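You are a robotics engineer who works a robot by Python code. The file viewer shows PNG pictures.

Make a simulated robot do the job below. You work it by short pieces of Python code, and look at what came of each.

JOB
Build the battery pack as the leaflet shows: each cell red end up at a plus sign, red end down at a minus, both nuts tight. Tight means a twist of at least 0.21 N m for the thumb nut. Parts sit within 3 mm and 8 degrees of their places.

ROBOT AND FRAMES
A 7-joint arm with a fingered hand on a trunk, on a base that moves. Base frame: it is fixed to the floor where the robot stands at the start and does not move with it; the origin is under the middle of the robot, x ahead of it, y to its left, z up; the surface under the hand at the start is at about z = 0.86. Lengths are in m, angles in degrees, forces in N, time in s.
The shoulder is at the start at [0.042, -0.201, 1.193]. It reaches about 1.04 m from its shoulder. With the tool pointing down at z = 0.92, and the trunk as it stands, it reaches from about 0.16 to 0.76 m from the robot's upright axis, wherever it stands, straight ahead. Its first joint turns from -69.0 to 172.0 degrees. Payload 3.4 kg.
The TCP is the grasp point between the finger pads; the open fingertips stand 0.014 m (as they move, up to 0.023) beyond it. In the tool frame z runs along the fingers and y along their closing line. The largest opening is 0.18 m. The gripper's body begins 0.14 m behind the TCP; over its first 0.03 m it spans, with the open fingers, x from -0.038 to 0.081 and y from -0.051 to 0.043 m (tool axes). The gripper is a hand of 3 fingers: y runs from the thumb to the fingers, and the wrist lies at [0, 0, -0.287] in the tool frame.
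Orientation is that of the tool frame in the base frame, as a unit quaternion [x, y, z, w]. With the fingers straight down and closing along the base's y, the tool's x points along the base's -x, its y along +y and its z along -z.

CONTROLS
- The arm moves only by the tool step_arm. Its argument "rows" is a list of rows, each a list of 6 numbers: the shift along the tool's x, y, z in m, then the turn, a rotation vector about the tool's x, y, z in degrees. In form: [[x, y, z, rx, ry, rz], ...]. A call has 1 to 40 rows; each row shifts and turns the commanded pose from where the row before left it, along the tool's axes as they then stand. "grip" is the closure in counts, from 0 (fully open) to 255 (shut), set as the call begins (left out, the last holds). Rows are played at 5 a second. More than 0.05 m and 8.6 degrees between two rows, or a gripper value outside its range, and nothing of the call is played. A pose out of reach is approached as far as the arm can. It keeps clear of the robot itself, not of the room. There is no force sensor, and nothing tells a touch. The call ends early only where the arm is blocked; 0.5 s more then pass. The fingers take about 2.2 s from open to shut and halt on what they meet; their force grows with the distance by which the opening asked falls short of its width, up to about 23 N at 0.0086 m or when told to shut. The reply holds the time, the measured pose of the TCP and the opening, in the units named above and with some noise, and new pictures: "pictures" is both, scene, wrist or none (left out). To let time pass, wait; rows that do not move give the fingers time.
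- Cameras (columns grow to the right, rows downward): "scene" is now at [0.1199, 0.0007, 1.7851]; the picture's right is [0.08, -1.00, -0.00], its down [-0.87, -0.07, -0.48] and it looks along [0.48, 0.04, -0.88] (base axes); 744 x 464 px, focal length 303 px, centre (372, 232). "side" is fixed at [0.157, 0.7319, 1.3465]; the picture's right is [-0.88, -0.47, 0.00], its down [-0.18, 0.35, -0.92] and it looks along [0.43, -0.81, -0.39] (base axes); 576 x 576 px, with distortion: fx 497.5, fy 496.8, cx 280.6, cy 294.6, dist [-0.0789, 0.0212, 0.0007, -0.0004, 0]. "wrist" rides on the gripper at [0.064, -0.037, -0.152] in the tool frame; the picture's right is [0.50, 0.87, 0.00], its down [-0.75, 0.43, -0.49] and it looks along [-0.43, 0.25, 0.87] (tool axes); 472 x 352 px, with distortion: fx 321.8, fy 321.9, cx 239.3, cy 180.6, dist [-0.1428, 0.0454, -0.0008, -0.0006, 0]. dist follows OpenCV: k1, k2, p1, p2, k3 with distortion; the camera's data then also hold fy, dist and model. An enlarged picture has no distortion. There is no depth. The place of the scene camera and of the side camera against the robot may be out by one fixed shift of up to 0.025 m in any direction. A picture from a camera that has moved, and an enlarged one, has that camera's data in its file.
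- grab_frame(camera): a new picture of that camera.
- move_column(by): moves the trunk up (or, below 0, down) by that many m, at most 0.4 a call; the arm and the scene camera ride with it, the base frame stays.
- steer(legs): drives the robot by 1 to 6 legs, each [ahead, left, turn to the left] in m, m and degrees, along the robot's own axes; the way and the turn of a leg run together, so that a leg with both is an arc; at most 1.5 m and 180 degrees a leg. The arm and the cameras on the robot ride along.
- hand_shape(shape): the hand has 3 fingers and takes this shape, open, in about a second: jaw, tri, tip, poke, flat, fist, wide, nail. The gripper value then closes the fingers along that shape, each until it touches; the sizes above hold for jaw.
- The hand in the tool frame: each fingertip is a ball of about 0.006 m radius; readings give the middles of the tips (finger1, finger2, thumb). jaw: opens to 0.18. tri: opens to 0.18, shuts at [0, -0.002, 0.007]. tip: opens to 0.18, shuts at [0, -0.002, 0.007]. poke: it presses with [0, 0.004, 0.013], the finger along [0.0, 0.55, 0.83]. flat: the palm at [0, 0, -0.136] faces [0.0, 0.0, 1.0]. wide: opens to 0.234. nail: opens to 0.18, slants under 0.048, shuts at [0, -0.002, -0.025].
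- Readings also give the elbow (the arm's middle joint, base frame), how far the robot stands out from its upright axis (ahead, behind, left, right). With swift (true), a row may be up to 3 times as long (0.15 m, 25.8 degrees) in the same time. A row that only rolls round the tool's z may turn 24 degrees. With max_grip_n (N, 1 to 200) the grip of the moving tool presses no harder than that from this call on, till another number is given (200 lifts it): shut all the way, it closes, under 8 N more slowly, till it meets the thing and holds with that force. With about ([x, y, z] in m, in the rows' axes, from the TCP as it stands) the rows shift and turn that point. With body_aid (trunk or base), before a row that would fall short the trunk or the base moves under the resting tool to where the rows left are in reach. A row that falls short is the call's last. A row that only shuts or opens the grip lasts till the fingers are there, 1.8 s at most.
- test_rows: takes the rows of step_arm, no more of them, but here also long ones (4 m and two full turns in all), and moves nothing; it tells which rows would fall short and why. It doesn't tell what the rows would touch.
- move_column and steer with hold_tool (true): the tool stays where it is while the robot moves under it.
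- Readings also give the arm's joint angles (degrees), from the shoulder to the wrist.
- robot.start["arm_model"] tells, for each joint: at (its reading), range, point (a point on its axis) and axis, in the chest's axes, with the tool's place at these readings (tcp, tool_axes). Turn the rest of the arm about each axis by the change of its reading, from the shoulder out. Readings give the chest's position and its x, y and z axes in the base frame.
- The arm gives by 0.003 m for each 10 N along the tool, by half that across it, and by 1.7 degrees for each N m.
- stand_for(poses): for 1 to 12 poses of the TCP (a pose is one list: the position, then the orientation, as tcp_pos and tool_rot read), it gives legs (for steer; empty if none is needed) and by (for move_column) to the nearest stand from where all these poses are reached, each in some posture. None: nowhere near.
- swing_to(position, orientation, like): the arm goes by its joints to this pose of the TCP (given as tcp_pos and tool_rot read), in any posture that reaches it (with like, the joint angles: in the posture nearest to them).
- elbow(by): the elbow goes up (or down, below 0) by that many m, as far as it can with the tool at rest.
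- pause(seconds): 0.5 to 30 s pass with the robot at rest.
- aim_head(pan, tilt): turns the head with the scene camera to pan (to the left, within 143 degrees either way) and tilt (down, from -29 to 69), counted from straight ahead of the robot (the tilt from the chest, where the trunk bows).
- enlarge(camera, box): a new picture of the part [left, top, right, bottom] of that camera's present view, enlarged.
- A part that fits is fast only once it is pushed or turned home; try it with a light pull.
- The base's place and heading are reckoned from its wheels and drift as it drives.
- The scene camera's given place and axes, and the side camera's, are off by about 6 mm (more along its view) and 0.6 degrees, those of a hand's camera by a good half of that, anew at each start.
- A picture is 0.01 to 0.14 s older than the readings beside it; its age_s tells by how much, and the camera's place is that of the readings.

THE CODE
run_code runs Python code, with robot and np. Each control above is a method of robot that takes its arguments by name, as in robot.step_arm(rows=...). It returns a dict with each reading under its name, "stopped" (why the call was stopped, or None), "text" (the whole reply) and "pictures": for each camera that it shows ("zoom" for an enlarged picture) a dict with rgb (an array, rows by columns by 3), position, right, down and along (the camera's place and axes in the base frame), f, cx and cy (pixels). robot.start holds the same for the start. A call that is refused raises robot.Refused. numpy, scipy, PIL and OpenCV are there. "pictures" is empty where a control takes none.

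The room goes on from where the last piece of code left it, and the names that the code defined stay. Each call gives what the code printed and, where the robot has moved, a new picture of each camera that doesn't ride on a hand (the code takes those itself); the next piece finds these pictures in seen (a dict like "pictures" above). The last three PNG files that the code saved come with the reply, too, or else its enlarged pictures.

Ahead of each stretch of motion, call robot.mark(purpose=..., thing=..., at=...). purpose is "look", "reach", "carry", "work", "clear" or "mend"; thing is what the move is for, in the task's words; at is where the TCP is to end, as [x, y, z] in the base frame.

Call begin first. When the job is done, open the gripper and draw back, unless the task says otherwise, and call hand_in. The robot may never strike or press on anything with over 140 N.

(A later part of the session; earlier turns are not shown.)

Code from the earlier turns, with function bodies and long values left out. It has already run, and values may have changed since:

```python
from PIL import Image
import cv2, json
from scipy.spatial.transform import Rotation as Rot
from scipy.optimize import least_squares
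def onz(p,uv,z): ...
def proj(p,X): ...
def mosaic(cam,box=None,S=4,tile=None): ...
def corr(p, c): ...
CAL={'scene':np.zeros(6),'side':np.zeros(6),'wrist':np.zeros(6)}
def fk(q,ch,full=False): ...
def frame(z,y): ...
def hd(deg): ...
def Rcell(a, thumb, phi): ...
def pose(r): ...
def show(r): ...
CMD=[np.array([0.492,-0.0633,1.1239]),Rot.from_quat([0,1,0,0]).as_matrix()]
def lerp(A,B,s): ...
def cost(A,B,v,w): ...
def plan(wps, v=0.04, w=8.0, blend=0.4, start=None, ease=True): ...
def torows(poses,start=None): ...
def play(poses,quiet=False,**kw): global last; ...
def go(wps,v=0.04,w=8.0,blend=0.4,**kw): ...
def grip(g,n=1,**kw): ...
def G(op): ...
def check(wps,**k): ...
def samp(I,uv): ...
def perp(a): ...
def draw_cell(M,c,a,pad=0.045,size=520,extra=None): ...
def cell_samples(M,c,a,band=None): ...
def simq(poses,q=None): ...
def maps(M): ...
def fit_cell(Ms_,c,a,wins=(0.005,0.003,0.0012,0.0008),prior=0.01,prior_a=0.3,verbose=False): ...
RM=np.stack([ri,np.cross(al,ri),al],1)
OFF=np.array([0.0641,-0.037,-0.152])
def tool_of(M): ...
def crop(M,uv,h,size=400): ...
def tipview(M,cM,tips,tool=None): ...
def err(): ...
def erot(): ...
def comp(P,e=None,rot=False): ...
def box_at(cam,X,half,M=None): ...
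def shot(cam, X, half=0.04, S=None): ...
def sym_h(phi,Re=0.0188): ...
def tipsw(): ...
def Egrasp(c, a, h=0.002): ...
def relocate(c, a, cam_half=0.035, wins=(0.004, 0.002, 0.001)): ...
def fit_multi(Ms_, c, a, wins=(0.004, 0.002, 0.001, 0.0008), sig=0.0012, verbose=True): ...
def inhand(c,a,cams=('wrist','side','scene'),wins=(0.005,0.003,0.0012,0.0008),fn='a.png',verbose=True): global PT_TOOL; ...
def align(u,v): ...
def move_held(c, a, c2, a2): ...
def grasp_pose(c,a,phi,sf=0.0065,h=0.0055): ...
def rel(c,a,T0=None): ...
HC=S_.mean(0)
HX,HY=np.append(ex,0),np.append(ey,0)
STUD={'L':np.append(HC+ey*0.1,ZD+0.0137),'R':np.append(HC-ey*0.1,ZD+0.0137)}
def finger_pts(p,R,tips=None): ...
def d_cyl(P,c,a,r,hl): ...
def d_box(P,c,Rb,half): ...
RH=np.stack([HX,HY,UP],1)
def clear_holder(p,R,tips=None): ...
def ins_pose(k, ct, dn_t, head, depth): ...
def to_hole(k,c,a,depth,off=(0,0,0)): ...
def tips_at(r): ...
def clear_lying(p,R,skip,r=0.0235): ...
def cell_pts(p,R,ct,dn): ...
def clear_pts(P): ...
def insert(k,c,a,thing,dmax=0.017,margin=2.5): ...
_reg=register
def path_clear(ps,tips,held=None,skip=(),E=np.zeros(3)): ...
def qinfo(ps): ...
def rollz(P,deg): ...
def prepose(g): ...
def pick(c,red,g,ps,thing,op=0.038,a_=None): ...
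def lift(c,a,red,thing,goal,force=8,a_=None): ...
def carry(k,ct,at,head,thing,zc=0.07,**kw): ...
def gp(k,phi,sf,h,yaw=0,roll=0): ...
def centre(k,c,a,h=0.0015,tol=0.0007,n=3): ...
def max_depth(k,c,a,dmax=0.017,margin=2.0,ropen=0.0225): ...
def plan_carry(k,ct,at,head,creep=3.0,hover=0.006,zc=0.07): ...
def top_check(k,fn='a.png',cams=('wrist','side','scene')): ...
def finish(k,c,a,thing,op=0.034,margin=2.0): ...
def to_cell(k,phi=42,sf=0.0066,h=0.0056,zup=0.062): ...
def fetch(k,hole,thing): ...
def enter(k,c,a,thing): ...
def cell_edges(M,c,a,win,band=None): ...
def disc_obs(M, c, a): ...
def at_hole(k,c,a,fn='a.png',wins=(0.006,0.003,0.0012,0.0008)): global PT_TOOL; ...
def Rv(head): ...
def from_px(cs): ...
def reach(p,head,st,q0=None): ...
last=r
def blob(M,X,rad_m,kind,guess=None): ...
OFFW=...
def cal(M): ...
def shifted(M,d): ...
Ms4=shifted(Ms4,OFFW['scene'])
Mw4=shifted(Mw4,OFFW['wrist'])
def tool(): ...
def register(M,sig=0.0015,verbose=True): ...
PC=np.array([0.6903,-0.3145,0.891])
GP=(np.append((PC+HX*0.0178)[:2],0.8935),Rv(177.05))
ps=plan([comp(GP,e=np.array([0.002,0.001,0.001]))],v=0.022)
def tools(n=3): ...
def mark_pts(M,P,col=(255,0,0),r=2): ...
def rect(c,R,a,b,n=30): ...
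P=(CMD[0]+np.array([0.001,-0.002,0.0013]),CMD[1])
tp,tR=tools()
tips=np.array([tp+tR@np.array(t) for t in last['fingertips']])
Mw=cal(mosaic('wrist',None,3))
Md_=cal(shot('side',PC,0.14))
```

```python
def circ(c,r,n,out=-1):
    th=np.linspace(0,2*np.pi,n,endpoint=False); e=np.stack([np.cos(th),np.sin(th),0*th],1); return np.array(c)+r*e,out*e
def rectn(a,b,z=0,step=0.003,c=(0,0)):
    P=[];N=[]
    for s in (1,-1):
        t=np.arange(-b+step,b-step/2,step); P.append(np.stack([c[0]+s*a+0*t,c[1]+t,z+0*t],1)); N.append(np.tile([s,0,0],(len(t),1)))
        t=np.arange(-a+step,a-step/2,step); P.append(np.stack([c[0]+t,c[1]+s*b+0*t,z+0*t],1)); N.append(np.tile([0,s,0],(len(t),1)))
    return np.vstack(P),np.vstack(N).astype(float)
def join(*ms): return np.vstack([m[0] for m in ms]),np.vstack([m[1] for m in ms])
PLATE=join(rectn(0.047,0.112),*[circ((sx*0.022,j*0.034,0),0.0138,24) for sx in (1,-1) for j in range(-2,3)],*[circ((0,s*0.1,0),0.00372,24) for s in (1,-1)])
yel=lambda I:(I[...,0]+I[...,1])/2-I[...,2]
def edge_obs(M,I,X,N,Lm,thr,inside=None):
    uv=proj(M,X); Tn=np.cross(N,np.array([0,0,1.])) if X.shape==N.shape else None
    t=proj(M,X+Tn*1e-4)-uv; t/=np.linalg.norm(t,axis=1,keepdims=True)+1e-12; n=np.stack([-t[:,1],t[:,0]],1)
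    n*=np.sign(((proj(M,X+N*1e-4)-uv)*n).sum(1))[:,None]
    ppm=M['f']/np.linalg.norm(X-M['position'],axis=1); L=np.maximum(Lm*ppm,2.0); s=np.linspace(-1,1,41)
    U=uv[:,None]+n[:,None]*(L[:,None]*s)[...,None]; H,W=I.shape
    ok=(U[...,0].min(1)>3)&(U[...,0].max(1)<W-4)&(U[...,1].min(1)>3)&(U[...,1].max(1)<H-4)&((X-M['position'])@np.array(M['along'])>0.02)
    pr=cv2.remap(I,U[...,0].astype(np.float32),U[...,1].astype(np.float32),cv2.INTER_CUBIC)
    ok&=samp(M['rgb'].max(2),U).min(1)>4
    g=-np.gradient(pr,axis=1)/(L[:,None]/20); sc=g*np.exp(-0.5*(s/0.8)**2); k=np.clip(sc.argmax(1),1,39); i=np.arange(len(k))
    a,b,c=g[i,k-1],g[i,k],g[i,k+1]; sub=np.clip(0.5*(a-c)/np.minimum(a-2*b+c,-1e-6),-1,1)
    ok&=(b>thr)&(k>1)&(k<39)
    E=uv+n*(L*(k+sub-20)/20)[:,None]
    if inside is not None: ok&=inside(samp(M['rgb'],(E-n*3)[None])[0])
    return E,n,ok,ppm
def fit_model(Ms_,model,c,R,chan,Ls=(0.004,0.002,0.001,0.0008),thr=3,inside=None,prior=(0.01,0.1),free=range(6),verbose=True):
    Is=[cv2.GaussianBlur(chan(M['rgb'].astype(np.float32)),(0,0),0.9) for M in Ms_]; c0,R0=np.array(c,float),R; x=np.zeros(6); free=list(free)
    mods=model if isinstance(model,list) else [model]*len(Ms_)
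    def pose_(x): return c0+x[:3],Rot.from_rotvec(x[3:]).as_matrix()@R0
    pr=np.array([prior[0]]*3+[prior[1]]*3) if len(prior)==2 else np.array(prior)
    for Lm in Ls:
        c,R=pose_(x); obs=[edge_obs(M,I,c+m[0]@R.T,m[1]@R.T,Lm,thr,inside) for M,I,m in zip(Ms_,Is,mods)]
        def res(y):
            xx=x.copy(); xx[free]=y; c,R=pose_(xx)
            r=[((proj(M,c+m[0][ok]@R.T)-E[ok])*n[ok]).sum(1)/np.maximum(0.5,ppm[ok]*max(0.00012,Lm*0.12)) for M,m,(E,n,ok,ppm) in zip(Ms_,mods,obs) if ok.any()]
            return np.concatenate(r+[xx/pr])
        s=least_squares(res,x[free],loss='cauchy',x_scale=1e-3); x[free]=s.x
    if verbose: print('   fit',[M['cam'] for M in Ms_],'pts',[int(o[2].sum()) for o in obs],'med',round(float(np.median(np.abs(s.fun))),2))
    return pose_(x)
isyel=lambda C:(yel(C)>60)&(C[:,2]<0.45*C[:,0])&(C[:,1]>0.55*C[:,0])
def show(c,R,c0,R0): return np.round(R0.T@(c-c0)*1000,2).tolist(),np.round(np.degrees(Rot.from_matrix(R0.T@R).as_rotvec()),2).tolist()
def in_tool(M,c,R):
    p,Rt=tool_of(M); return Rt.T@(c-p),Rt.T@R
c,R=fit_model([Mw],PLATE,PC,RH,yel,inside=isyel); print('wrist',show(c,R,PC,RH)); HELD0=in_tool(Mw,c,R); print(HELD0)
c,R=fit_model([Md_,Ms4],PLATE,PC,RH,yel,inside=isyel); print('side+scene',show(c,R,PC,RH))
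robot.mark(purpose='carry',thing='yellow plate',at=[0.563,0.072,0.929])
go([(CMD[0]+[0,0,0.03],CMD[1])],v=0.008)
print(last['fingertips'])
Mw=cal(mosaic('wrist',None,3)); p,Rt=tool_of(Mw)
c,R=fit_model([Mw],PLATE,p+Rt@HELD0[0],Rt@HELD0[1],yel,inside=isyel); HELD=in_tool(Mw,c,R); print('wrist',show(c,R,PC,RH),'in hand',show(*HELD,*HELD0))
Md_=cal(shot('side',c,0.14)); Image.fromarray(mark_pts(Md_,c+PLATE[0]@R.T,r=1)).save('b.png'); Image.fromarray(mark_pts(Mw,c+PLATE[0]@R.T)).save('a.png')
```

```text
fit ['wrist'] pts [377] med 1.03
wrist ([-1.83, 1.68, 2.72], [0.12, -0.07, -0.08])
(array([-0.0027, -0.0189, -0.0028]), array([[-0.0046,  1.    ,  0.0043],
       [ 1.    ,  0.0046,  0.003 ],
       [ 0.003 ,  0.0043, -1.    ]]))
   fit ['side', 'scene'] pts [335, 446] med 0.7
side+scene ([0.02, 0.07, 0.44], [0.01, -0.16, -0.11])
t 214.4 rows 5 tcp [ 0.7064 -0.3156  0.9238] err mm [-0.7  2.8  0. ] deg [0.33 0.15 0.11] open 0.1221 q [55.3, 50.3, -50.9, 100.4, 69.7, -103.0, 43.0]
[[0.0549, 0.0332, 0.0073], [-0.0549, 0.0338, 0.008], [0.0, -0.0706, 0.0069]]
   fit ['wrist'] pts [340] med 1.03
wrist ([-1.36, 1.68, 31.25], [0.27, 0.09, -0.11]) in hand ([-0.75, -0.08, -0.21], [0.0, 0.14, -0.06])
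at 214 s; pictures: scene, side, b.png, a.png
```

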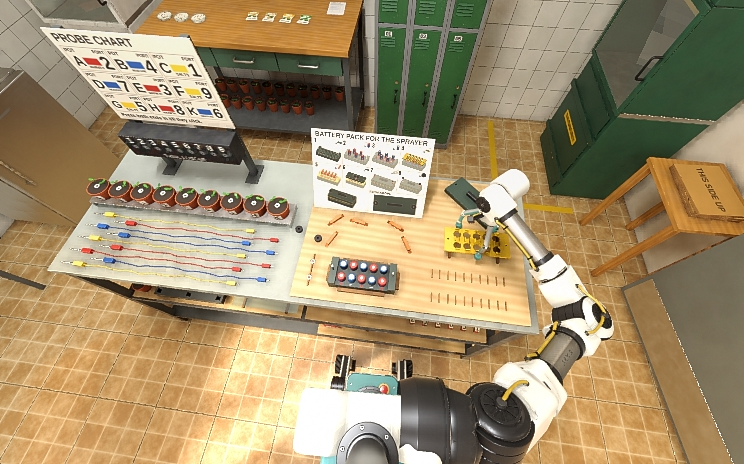

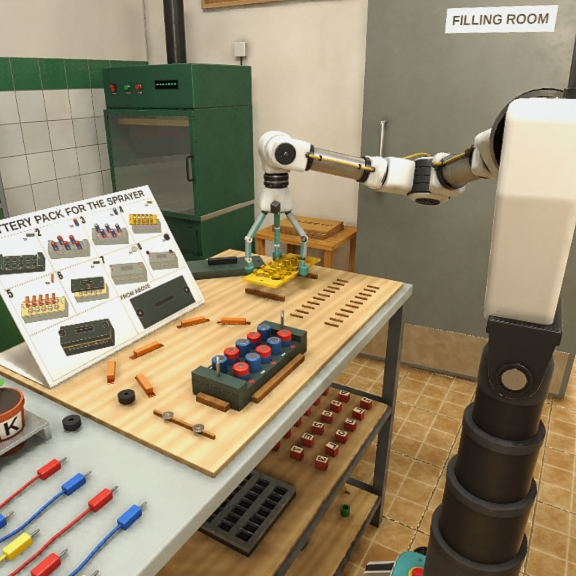

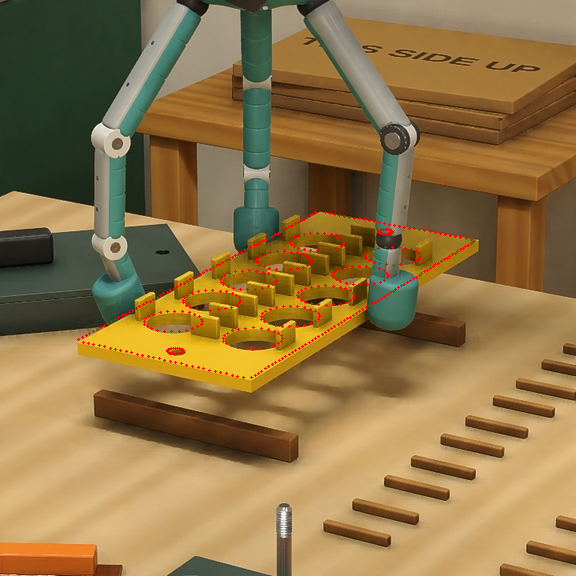

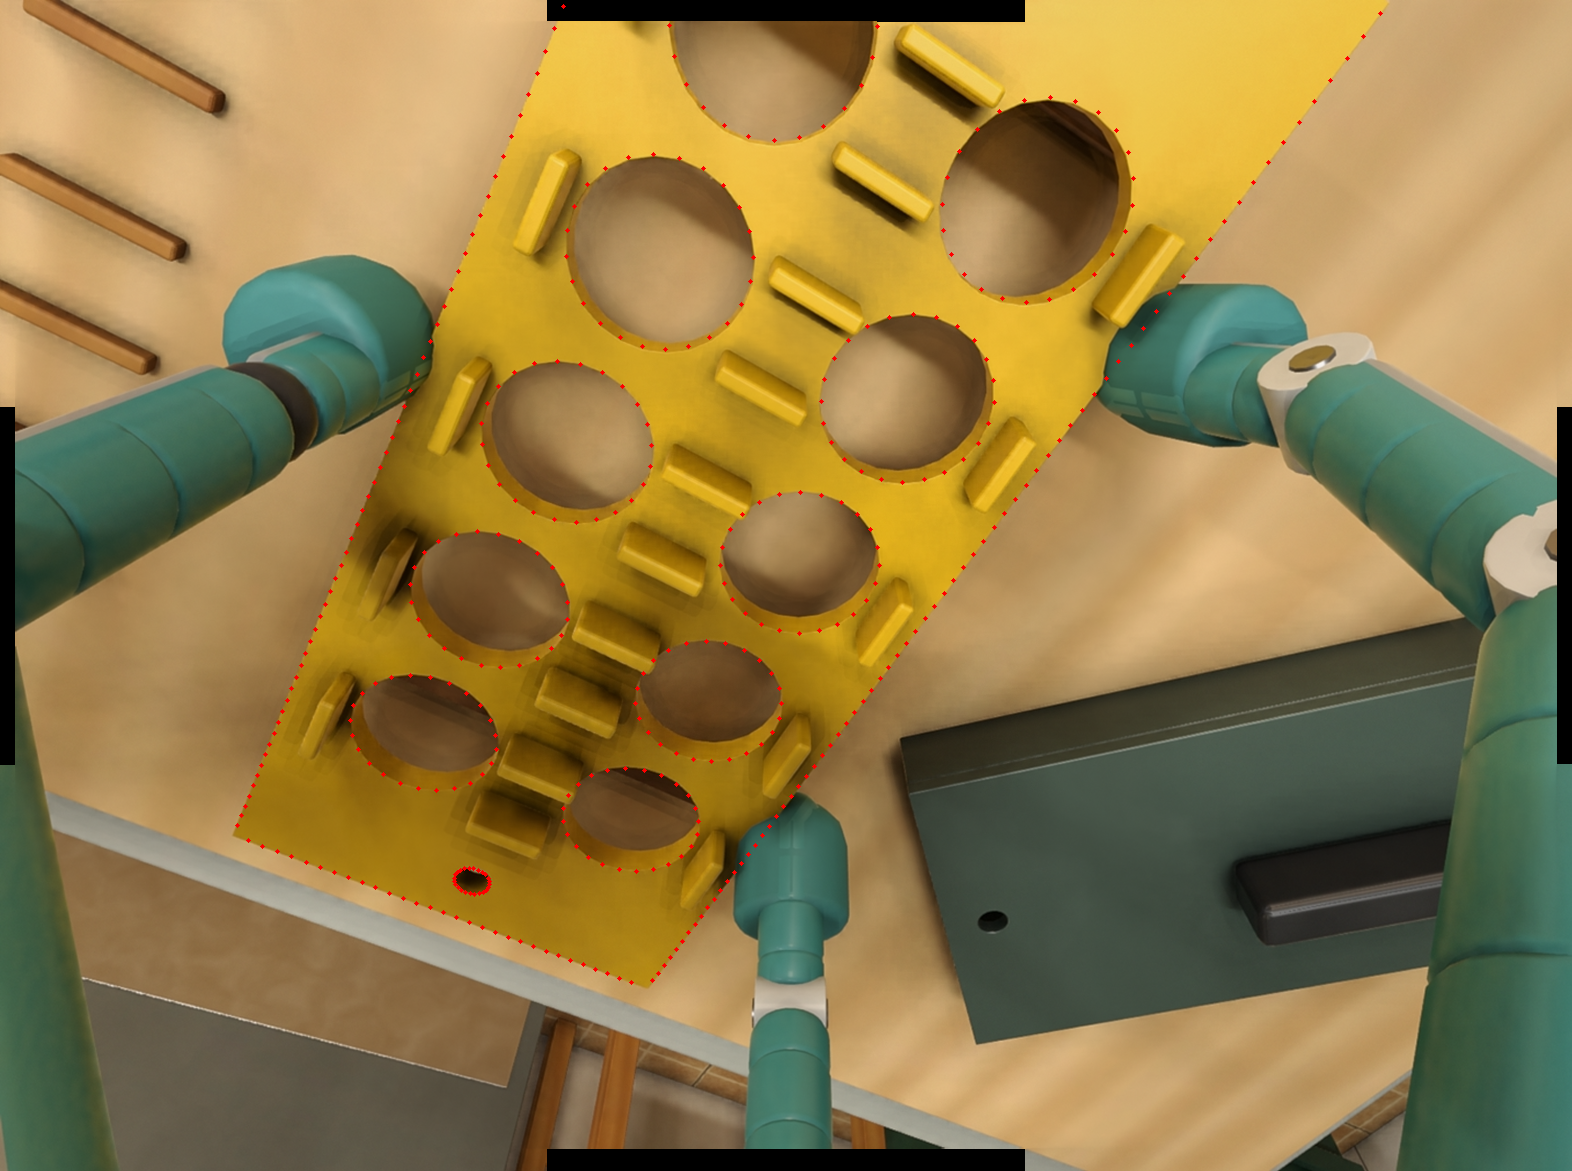

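```python
OFFW['wrist']=OFFW['wrist']+np.array([0.0016,-0.0016,-0.0025])
HC3=np.array([HC[0],HC[1],0.0])
c=c+np.array([0.0016,-0.0016,-0.0025])
Ms_=cal(shot('scene',c,0.13)); c1,R1=fit_model([Md_,Ms_],PLATE,c,R,yel,inside=isyel); print(show(c1,R1,c,R),show(c1,R1,PC,RH))
def carry_to(c,R,c2,R2):
    # commanded pose that takes a held thing from (c,R) to (c2,R2)
    D=R2@R.T; return (c2+D@(CMD[0]-c),D@CMD[1])
H1=carry_to(c1,R1,HC3+[0,0,0.967],RH)
W0=(CMD[0]+[-0.02,0.04,0.075],CMD[1]); W1=(H1[0]+[0.005,-0.02,0.032],H1[1])
ps=plan([(W0[0],W0[1],0.022),(W1[0],W1[1],0.036),(H1[0],H1[1],0.012)],blend=0.35)
print(H1[0],qinfo(ps)); print(robot.test_rows(rows=torows(ps))['text'][:200])
for p_,R_ in ps: print(np.round(p_-CMD[0]+c1-[0,0,0.006],3),end=' ')
```

```text
fit ['side', 'scene'] pts [301, 381] med 0.62
([-1.0, -1.59, 0.93], [-0.33, 0.14, -0.14]) ([-0.68, -1.43, 29.67], [-0.06, 0.22, -0.25])
[0.5627 0.0707 0.9702] {'rows': 20, 'elbow': np.float64(122.0), 'q6': np.float64(-110.0), 'q7': np.float64(100.0), 'ikerr': np.float64(0.0)}
every row is in reach
fingertips at the last pose, as now bent (base frame): [[0.597, 0.126, 0.964], [0.592, 0.016, 0.963], [0.491, 0.076, 0.964]]
[ 0.687 -0.311  0.924] [ 0.682 -0.301  0.942] [ 0.678 -0.292  0.96 ] [ 0.671 -0.277  0.975] [ 0.662 -0.255  0.982] [ 0.653 -0.229  0.987] [ 0.642 -0.201  0.99 ] [ 0.631 -0.17   0.991] [ 0.619 -0.138  0.991] [ 0.608 -0.105  0.991] [ 0.596 -0.073  0.992] [ 0.585 -0.042  0.992] [ 0.575 -0.015  0.992] [0.567 0.008 0.991] [0.56  0.027 0.99 ] [0.554 0.044 0.988] [0.549 0.057 0.984] [0.547 0.064 0.976] [0.546 0.07  0.966] [0.545 0.073 0.961]
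at 214 s; pictures: scene, side, 1323_zoom.png
```

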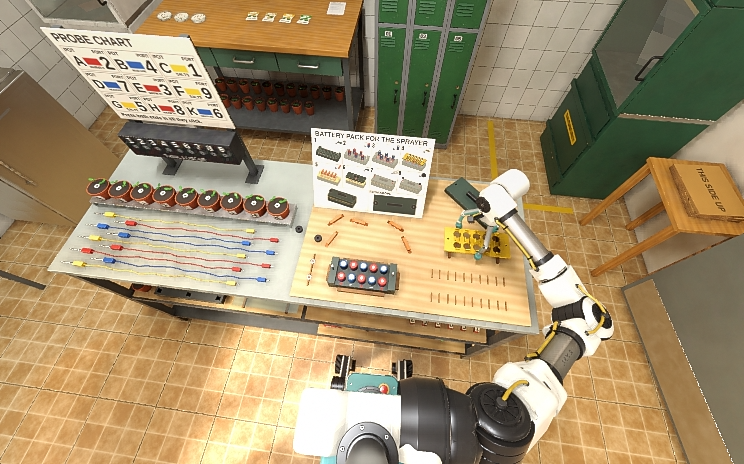

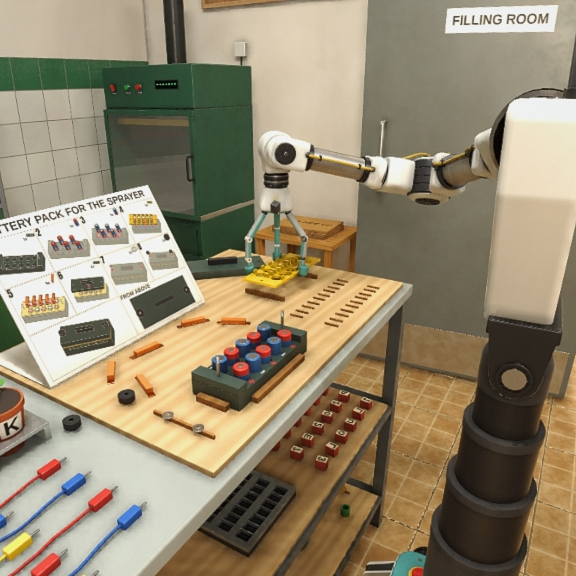

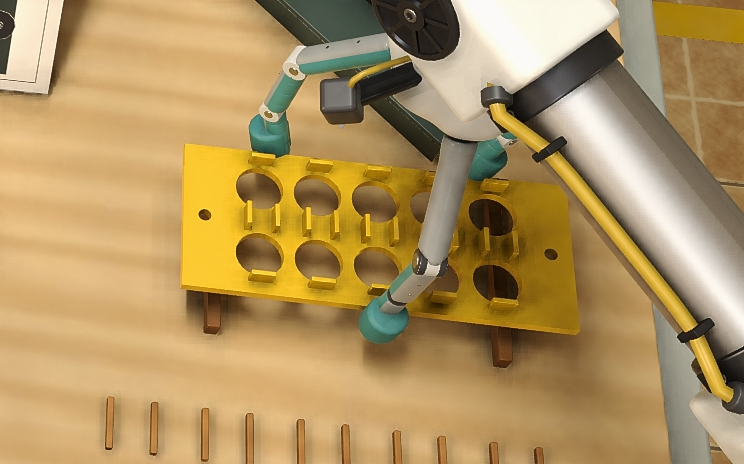

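```python
MdH=cal(mosaic('side',[180,300,320,420],6)); MsH=cal(mosaic('scene',[300,245,420,305],6))
play(ps)
def plate_now(guess=None,pics=True):
    Mw=cal(mosaic('wrist',None,3)); p,Rt=tool_of(Mw)
    cw,Rw=fit_model([Mw],PLATE,p+Rt@HELD[0],Rt@HELD[1],yel,inside=isyel); h=in_tool(Mw,cw,Rw)
    print('wrist',show(cw,Rw,HC3,RH),'in hand',show(*h,*HELD0))
    Md_=cal(mosaic('side',[170,280,330,420],6)); Ms_=cal(mosaic('scene',[300,225,440,320],6))
    c,R=fit_model([Md_,Ms_],PLATE,cw,Rw,yel,inside=isyel); print('side+scene',show(c,R,HC3,RH))
    c2,R2=fit_model([Md_],PLATE,c,R,yel,inside=isyel,Ls=(0.001,0.0008,0.0008)); print('side',show(c2,R2,HC3,RH))
    if pics:
        ex=np.vstack([STUD[k][:2].tolist()+[z] for k in 'LR' for z in np.linspace(0.92,0.955,15)])
        for M,fn in ((Mw,'a.png'),(Md_,'b.png'),(Ms_,'c.png')):
            q=dict(M); q['rgb']=mark_pts(M,c+PLATE[0]@R.T,r=1); Image.fromarray(mark_pts(q,ex,(0,255,0),1)).save(fn)
    return c,R,(Mw,Md_,Ms_),(cw,Rw)
c,R,VV,ww=plate_now(); print(STUD)
```

```text
t 219.0 rows 20 tcp [0.5605 0.0725 0.9725] err mm [-2.2  1.8  2.3] deg [0.6  0.21 0.11] open 0.1208 q [80.2, 21.0, -83.0, 120.6, 82.5, -97.4, 100.9]
   fit ['wrist'] pts [341] med 0.93
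wrist ([0.62, 0.96, 967.8], [0.74, 0.42, 0.6]) in hand ([0.31, 0.29, -0.83], [0.18, 0.43, 0.17])
   fit ['side', 'scene'] pts [295, 360] med 0.76
side+scene ([1.7, -0.01, 968.84], [0.47, 0.36, 0.5])
   fit ['side'] pts [294] med 0.73
side ([0.0, 2.48, 970.32], [0.6, 0.45, 0.63])
{'L': array([0.5503, 0.173 , 0.9177]), 'R': array([ 0.54  , -0.0267,  0.9177])}
at 219 s; pictures: scene, side, a.png, b.png, c.png
```

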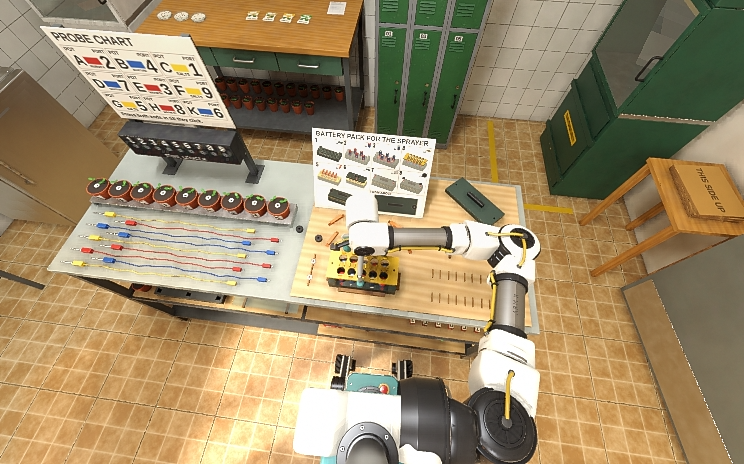

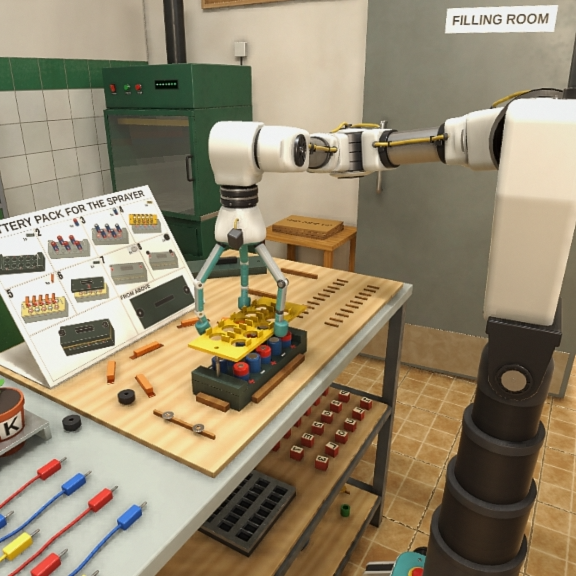

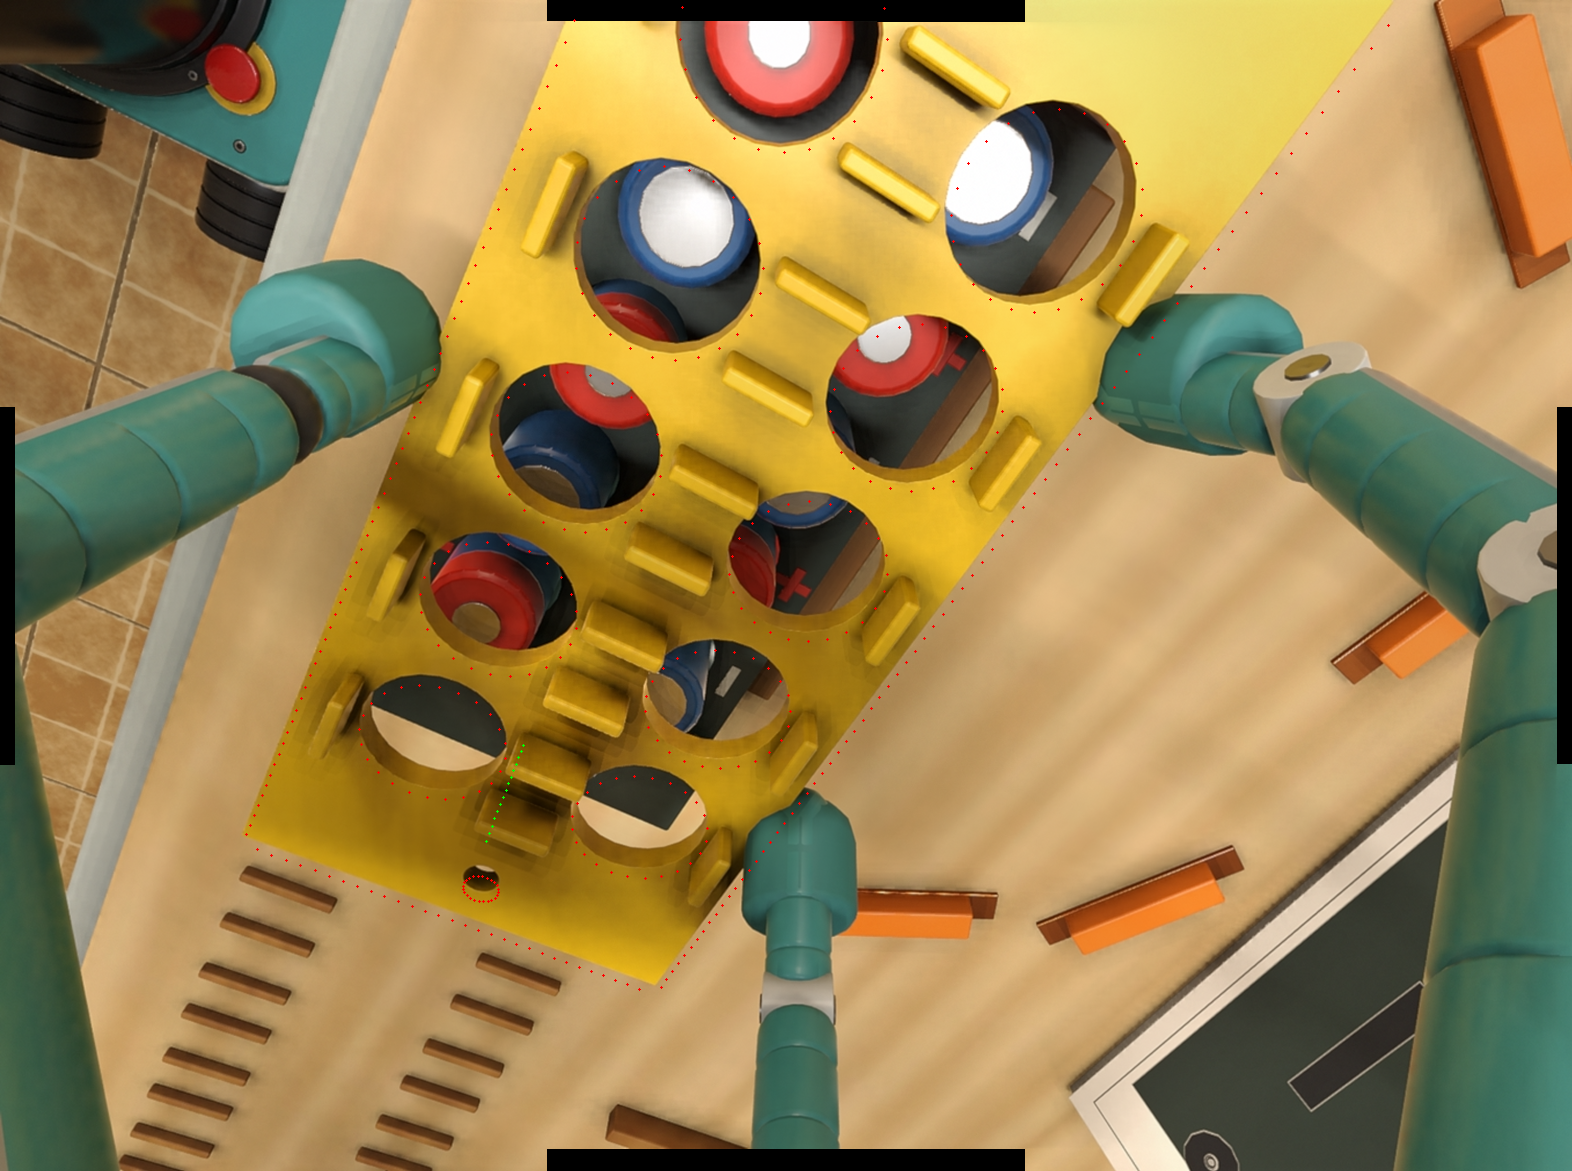

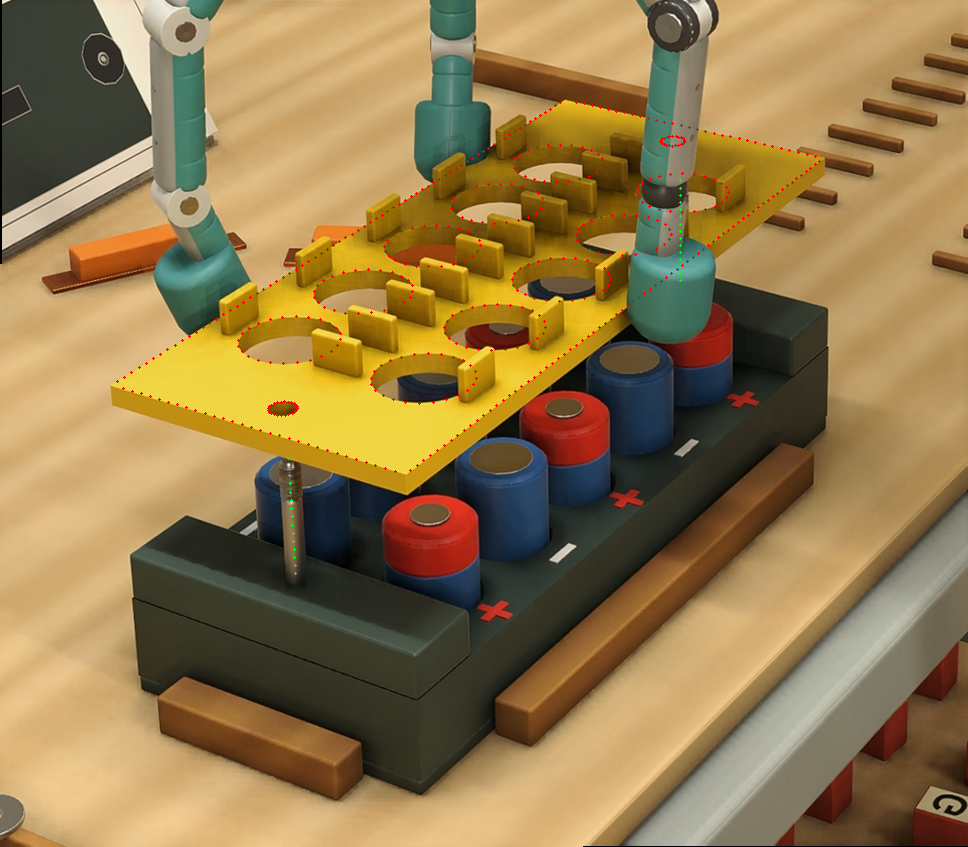

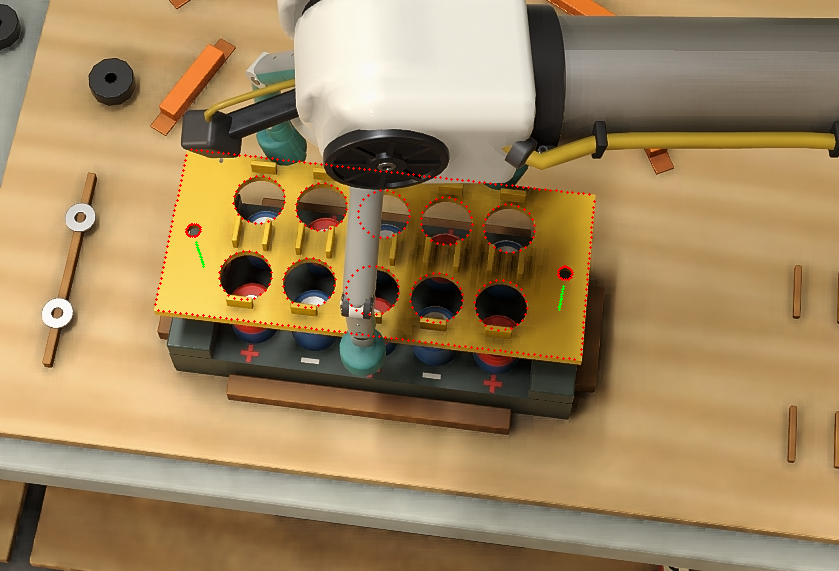

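```python
def plate_now(pics=True,wrist=True,guess=None):
    if wrist:
        Mw=cal(mosaic('wrist',None,3)); p,Rt=tool_of(Mw)
        cw,Rw=fit_model([Mw],PLATE,p+Rt@HELD[0],Rt@HELD[1],yel,inside=isyel,verbose=False); h=in_tool(Mw,cw,Rw)
        print('wrist',show(cw,Rw,HC3,RH),'in hand',show(*h,*HELD0))
    else: cw,Rw=guess; Mw=None
    Md_=cal(mosaic('side',[170,280,330,420],6)); Ms_=register(cal(mosaic('scene',[300,235,424,312],6)))[0]
    c,R=fit_model([Md_,Ms_],PLATE,cw,Rw,yel,inside=isyel); print('side+scene',show(c,R,HC3,RH))
    for k,s in (('L',1),('R',-1)): print('   hole',k,'underside - stud mm',np.round(RH.T@(c+R@[0,s*0.1,-0.006]-np.append(STUD[k][:2],0.955))*1000,2))
    if pics:
        ex=np.vstack([STUD[k][:2].tolist()+[z] for k in 'LR' for z in np.linspace(0.92,0.955,15)])
        if Mw is not None: Image.fromarray(cv2.resize(Mw['rgb'],None,fx=0.7,fy=0.7,interpolation=cv2.INTER_AREA)).save('a.png')
        for M,fn in ((Md_,'b.png'),(Ms_,'c.png')):
            q=dict(M); q['rgb']=mark_pts(M,c+PLATE[0]@R.T,r=0); Image.fromarray(mark_pts(q,ex,(0,255,0),0)).save(fn)
    return c,R,(Mw,Md_,Ms_)
for i in range(2): c,R,VV=plate_now(pics=False)
# stud check from the earlier pictures
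MsH_=register(MsH)[0]
ims=[]
for k in 'LR':
    for M in (MdH,MsH_):
        X=np.append(STUD[k][:2],0.955); im,A,s=crop(M,proj(M,X-[0,0,0.012])[0],70,400)
        for z in (0.955,0.9177):
            for q in proj(M,circ((X[0],X[1],z),0.003,24)[0]): u=A@np.append(q,1); cv2.circle(im,(int(round(u[0])),int(round(u[1]))),1,(0,255,0),-1)
        ims.append(im)
Image.fromarray(np.hstack(ims)).save('a.png')
```

```text
wrist ([0.62, 0.93, 967.8], [0.75, 0.43, 0.59]) in hand ([0.31, 0.26, -0.82], [0.19, 0.44, 0.16])
   scene signs ['N1', 'N2', 'N4', 'N5'] shift [ 0.3  0.2 -0.5] res [0.6 0.2 0.5 0.1]
   fit ['side', 'scene'] pts [296, 360] med 0.81
side+scene ([1.64, 0.14, 968.91], [0.49, 0.36, 0.53])
   hole L underside - stud mm [0.68 0.18 8.76]
   hole R underside - stud mm [2.54 0.2  7.05]
wrist ([0.63, 0.94, 967.76], [0.73, 0.47, 0.58]) in hand ([0.32, 0.27, -0.87], [0.17, 0.48, 0.15])
   scene signs ['N1', 'N2', 'N4', 'N5'] shift [ 0.3  0.2 -0.5] res [0.5 0.2 0.3 0.2]
   fit ['side', 'scene'] pts [297, 367] med 0.85
side+scene ([1.66, 0.13, 968.9], [0.48, 0.34, 0.53])
   hole L underside - stud mm [0.7  0.17 8.74]
   hole R underside - stud mm [2.54 0.19 7.06]
   scene signs ['N1', 'N2', 'N3', 'N4', 'N5'] shift [ 0.2  0.2 -0.4] res [0.5 0.2 0.2 0.6 0. ]
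at 219 s; pictures: a.png
```

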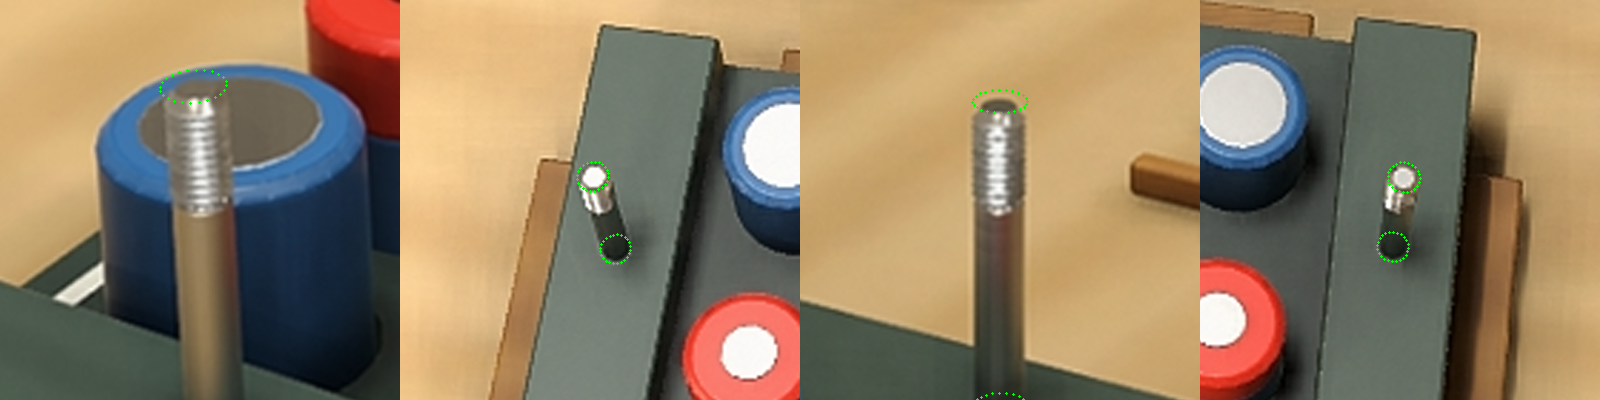

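```python
P=carry_to(c,R,HC3+[0,0,0.9546+0.002+0.006],RH)
go([P],v=0.004)
c,R,VV=plate_now(pics=False)
```

```text
t 220.0 rows 2 tcp [0.5605 0.0725 0.9649] err mm [-0.5  2.   0.9] deg [ 0.52 -0.03  0.15] open 0.1207 q [79.8, 20.8, -83.8, 121.0, 81.3, -97.4, 102.1]
wrist ([-1.82, -0.49, 959.61], [0.13, -0.22, -0.22]) in hand ([-0.02, 0.21, -0.94], [0.16, 0.33, 0.02])
   scene signs ['N1', 'N2', 'N4', 'N5'] shift [ 0.3  0.2 -0.4] res [0.5 0.3 0.6 0.3]
   fit ['side', 'scene'] pts [212, 371] med 1.04
side+scene ([-0.58, -0.2, 959.15], [-0.02, -4.39, -0.24])
   hole L underside - stud mm [ 0.3  -0.2  -1.85]
   hole R underside - stud mm [-0.54 -0.2  -1.82]
at 220 s; pictures: scene, side, 1418_zoom.png, 1419_zoom.png, 1420_zoom.png
```

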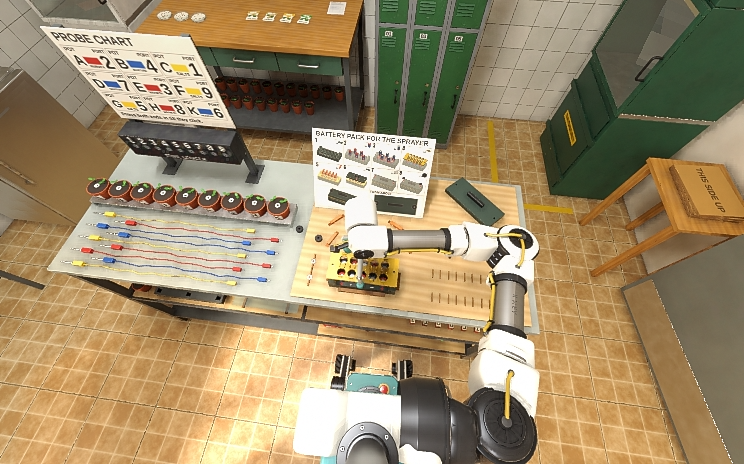

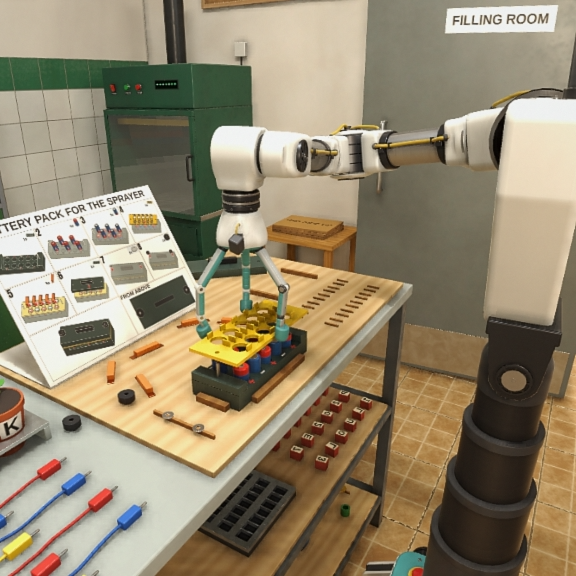

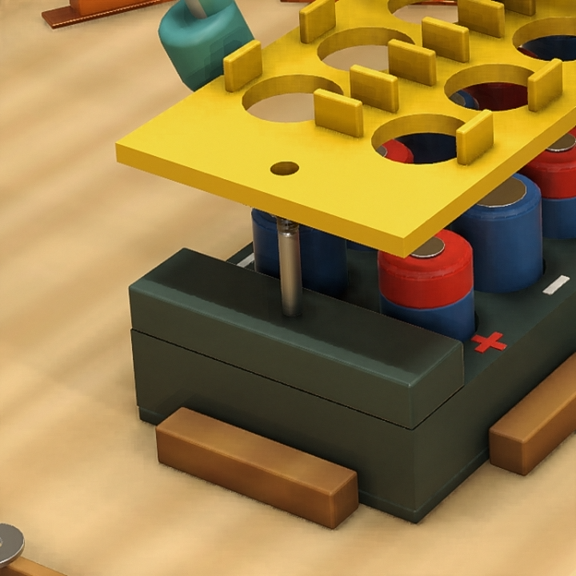

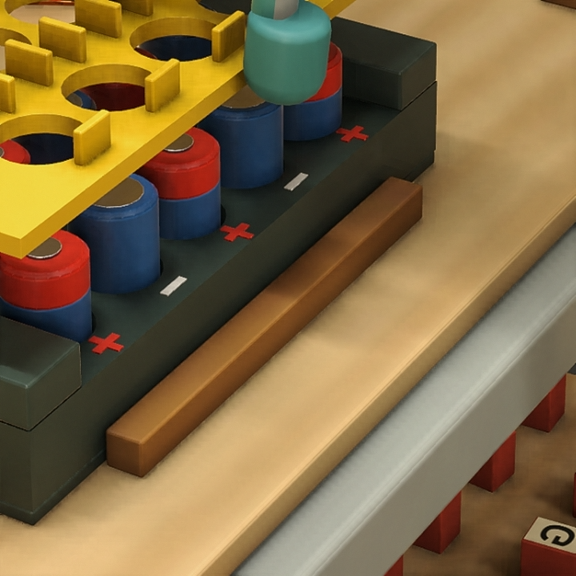

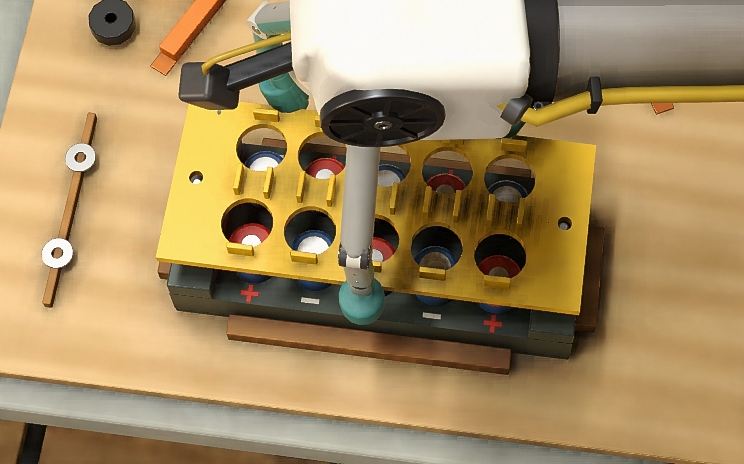

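```python
DW=np.array([0.0011,-0.0008,0.0011])
def plate_fit(VV,pics=True):
    Mw,Md_,Ms_=VV; p,Rt=tool_of(Mw)
    cw,Rw=fit_model([Mw],PLATE,p+Rt@HELD[0],Rt@HELD[1],yel,inside=isyel,verbose=False); h=in_tool(Mw,cw,Rw)
    print('wrist',show(cw,Rw,HC3,RH),'in hand',show(*h,*HELD0))
    c,R=fit_model([Md_,Ms_],PLATE,cw+DW,Rw,yel,inside=isyel,Ls=(0.0025,0.0015,0.001,0.0008),prior=(0.01,0.01,0.01,0.004,0.004,0.02)); print('side+scene',show(c,R,HC3,RH))
    for k,s in (('L',1),('R',-1)): print('   hole',k,'underside - stud mm',np.round(RH.T@(c+R@[0,s*0.1,-0.006]-np.append(STUD[k][:2],0.9546))*1000,2))
    if pics:
        ex=np.vstack([STUD[k][:2].tolist()+[z] for k in 'LR' for z in np.linspace(0.92,0.955,15)])
        Image.fromarray(cv2.resize(Mw['rgb'],None,fx=0.7,fy=0.7,interpolation=cv2.INTER_AREA)).save('a.png')
        for M,fn in ((Md_,'b.png'),(Ms_,'c.png')):
            q=dict(M); q['rgb']=mark_pts(M,c+PLATE[0]@R.T,r=0); Image.fromarray(mark_pts(q,ex,(0,255,0),0)).save(fn)
    return c,R
def views3(): return cal(mosaic('wrist',None,3)),cal(mosaic('side',[170,280,330,420],6)),register(cal(mosaic('scene',[300,235,424,312],6)))[0]
c,R=plate_fit(VV)
```

```text
wrist ([-1.82, -0.49, 959.61], [0.13, -0.22, -0.22]) in hand ([-0.02, 0.21, -0.94], [0.16, 0.33, 0.02])
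   fit ['side', 'scene'] pts [304, 353] med 0.83
side+scene ([-0.37, -0.3, 961.78], [-0.05, -0.47, -0.31])
   hole L underside - stud mm [ 0.22 -0.31  1.09]
   hole R underside - stud mm [-0.85 -0.31  1.27]
at 220 s; pictures: a.png, b.png, c.png
```

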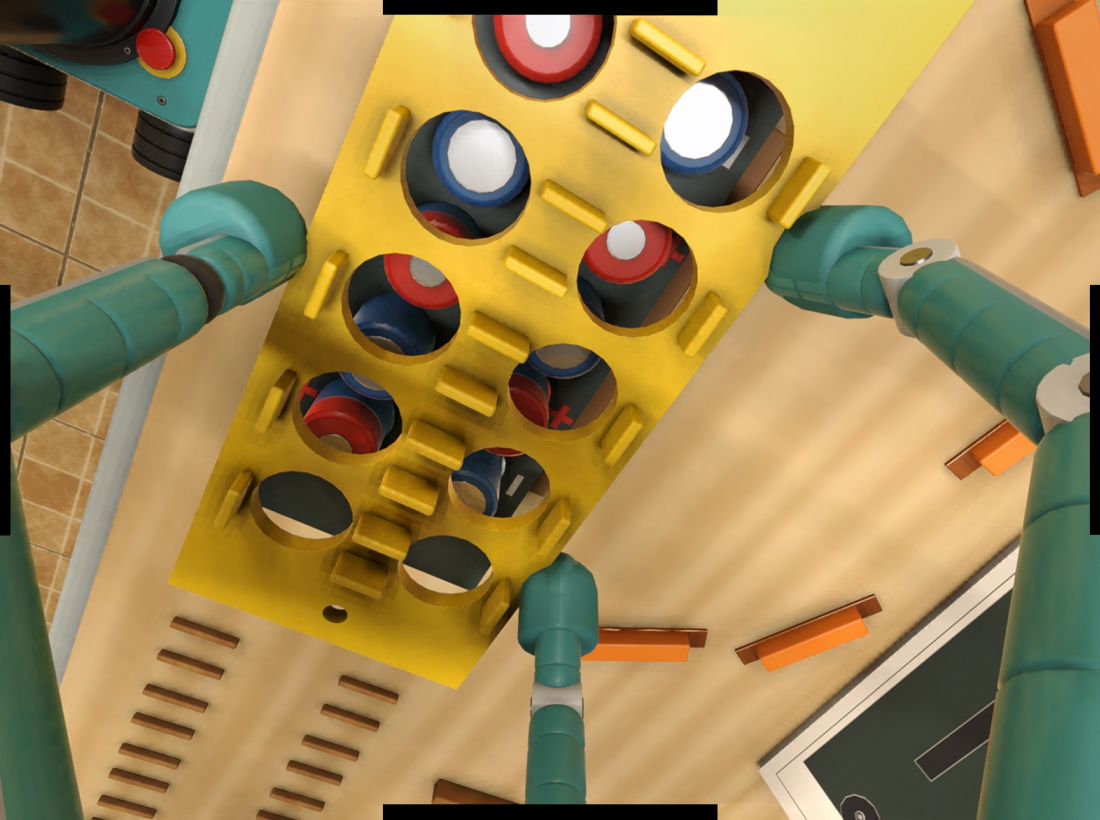

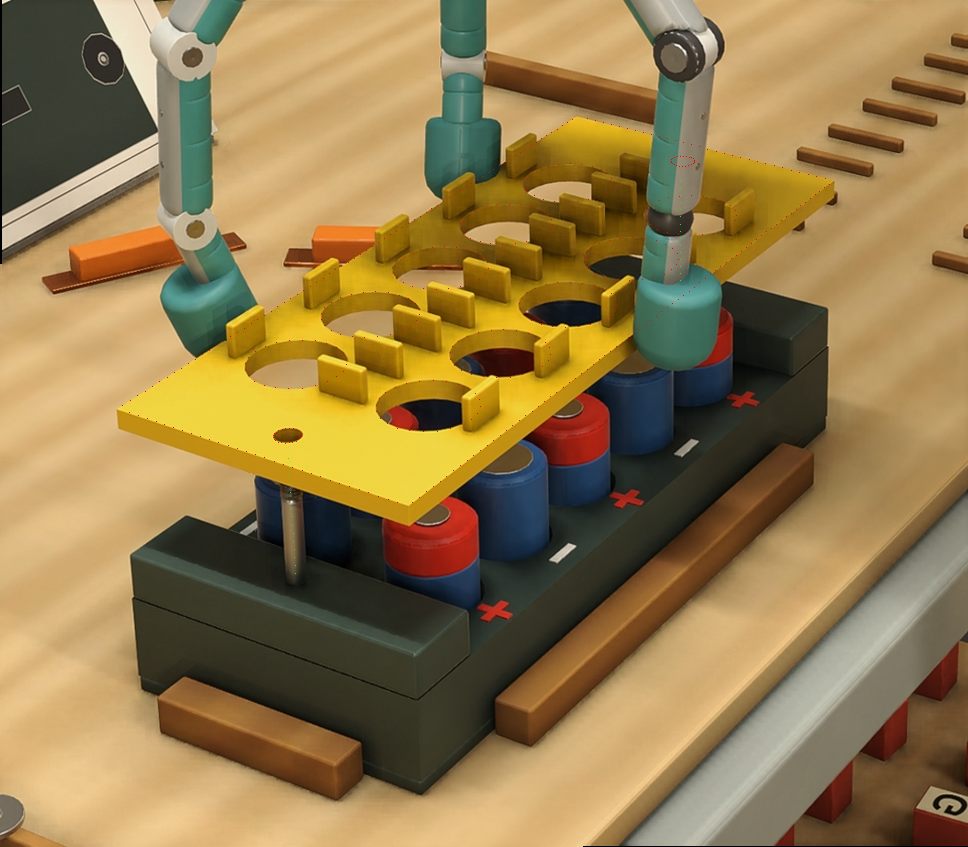

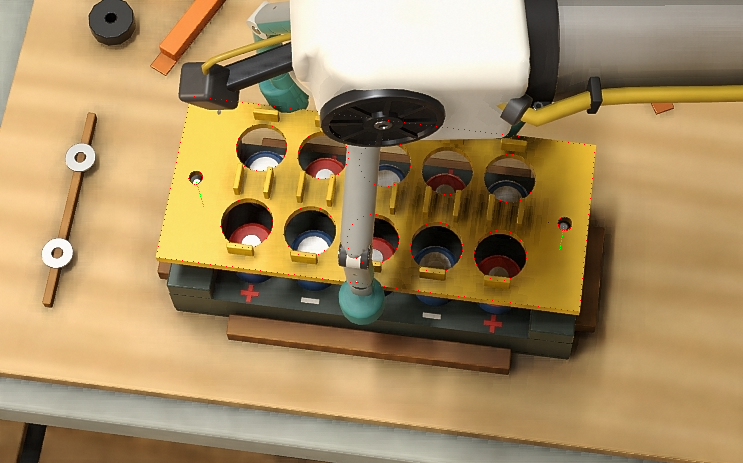

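```python
P=carry_to(c,R,HC3+[0,0,c[2]-0.009],Rot.from_rotvec(Rot.from_matrix(R@RH.T).as_rotvec()*0.35).as_matrix()@RH)
go([P],v=0.0025)
VV=views3(); c,R=plate_fit(VV)
```

```text
t 221.6 rows 5 tcp [0.5603 0.0725 0.9551] err mm [-1.1  1.6  0.2] deg [ 0.47 -0.33 -0.05] open 0.1181 q [78.9, 20.8, -84.6, 120.5, 80.0, -96.7, 101.6]
   scene signs ['N1', 'N2', 'N4', 'N5'] shift [0.2 0.1 0. ] res [0.4 0.3 1.  0.8]
wrist ([0.52, 0.7, 949.24], [0.45, -0.06, -0.01]) in hand ([0.08, -0.01, -0.95], [0.35, 0.44, 0.12])
   fit ['side', 'scene'] pts [301, 364] med 0.8
side+scene ([0.83, 0.15, 951.14], [0.2, -0.19, -0.07])
   hole L underside - stud mm [ 0.97  0.17 -9.11]
   hole R underside - stud mm [ 0.74  0.17 -9.82]
at 222 s; pictures: scene, side, a.png, b.png, c.png
```

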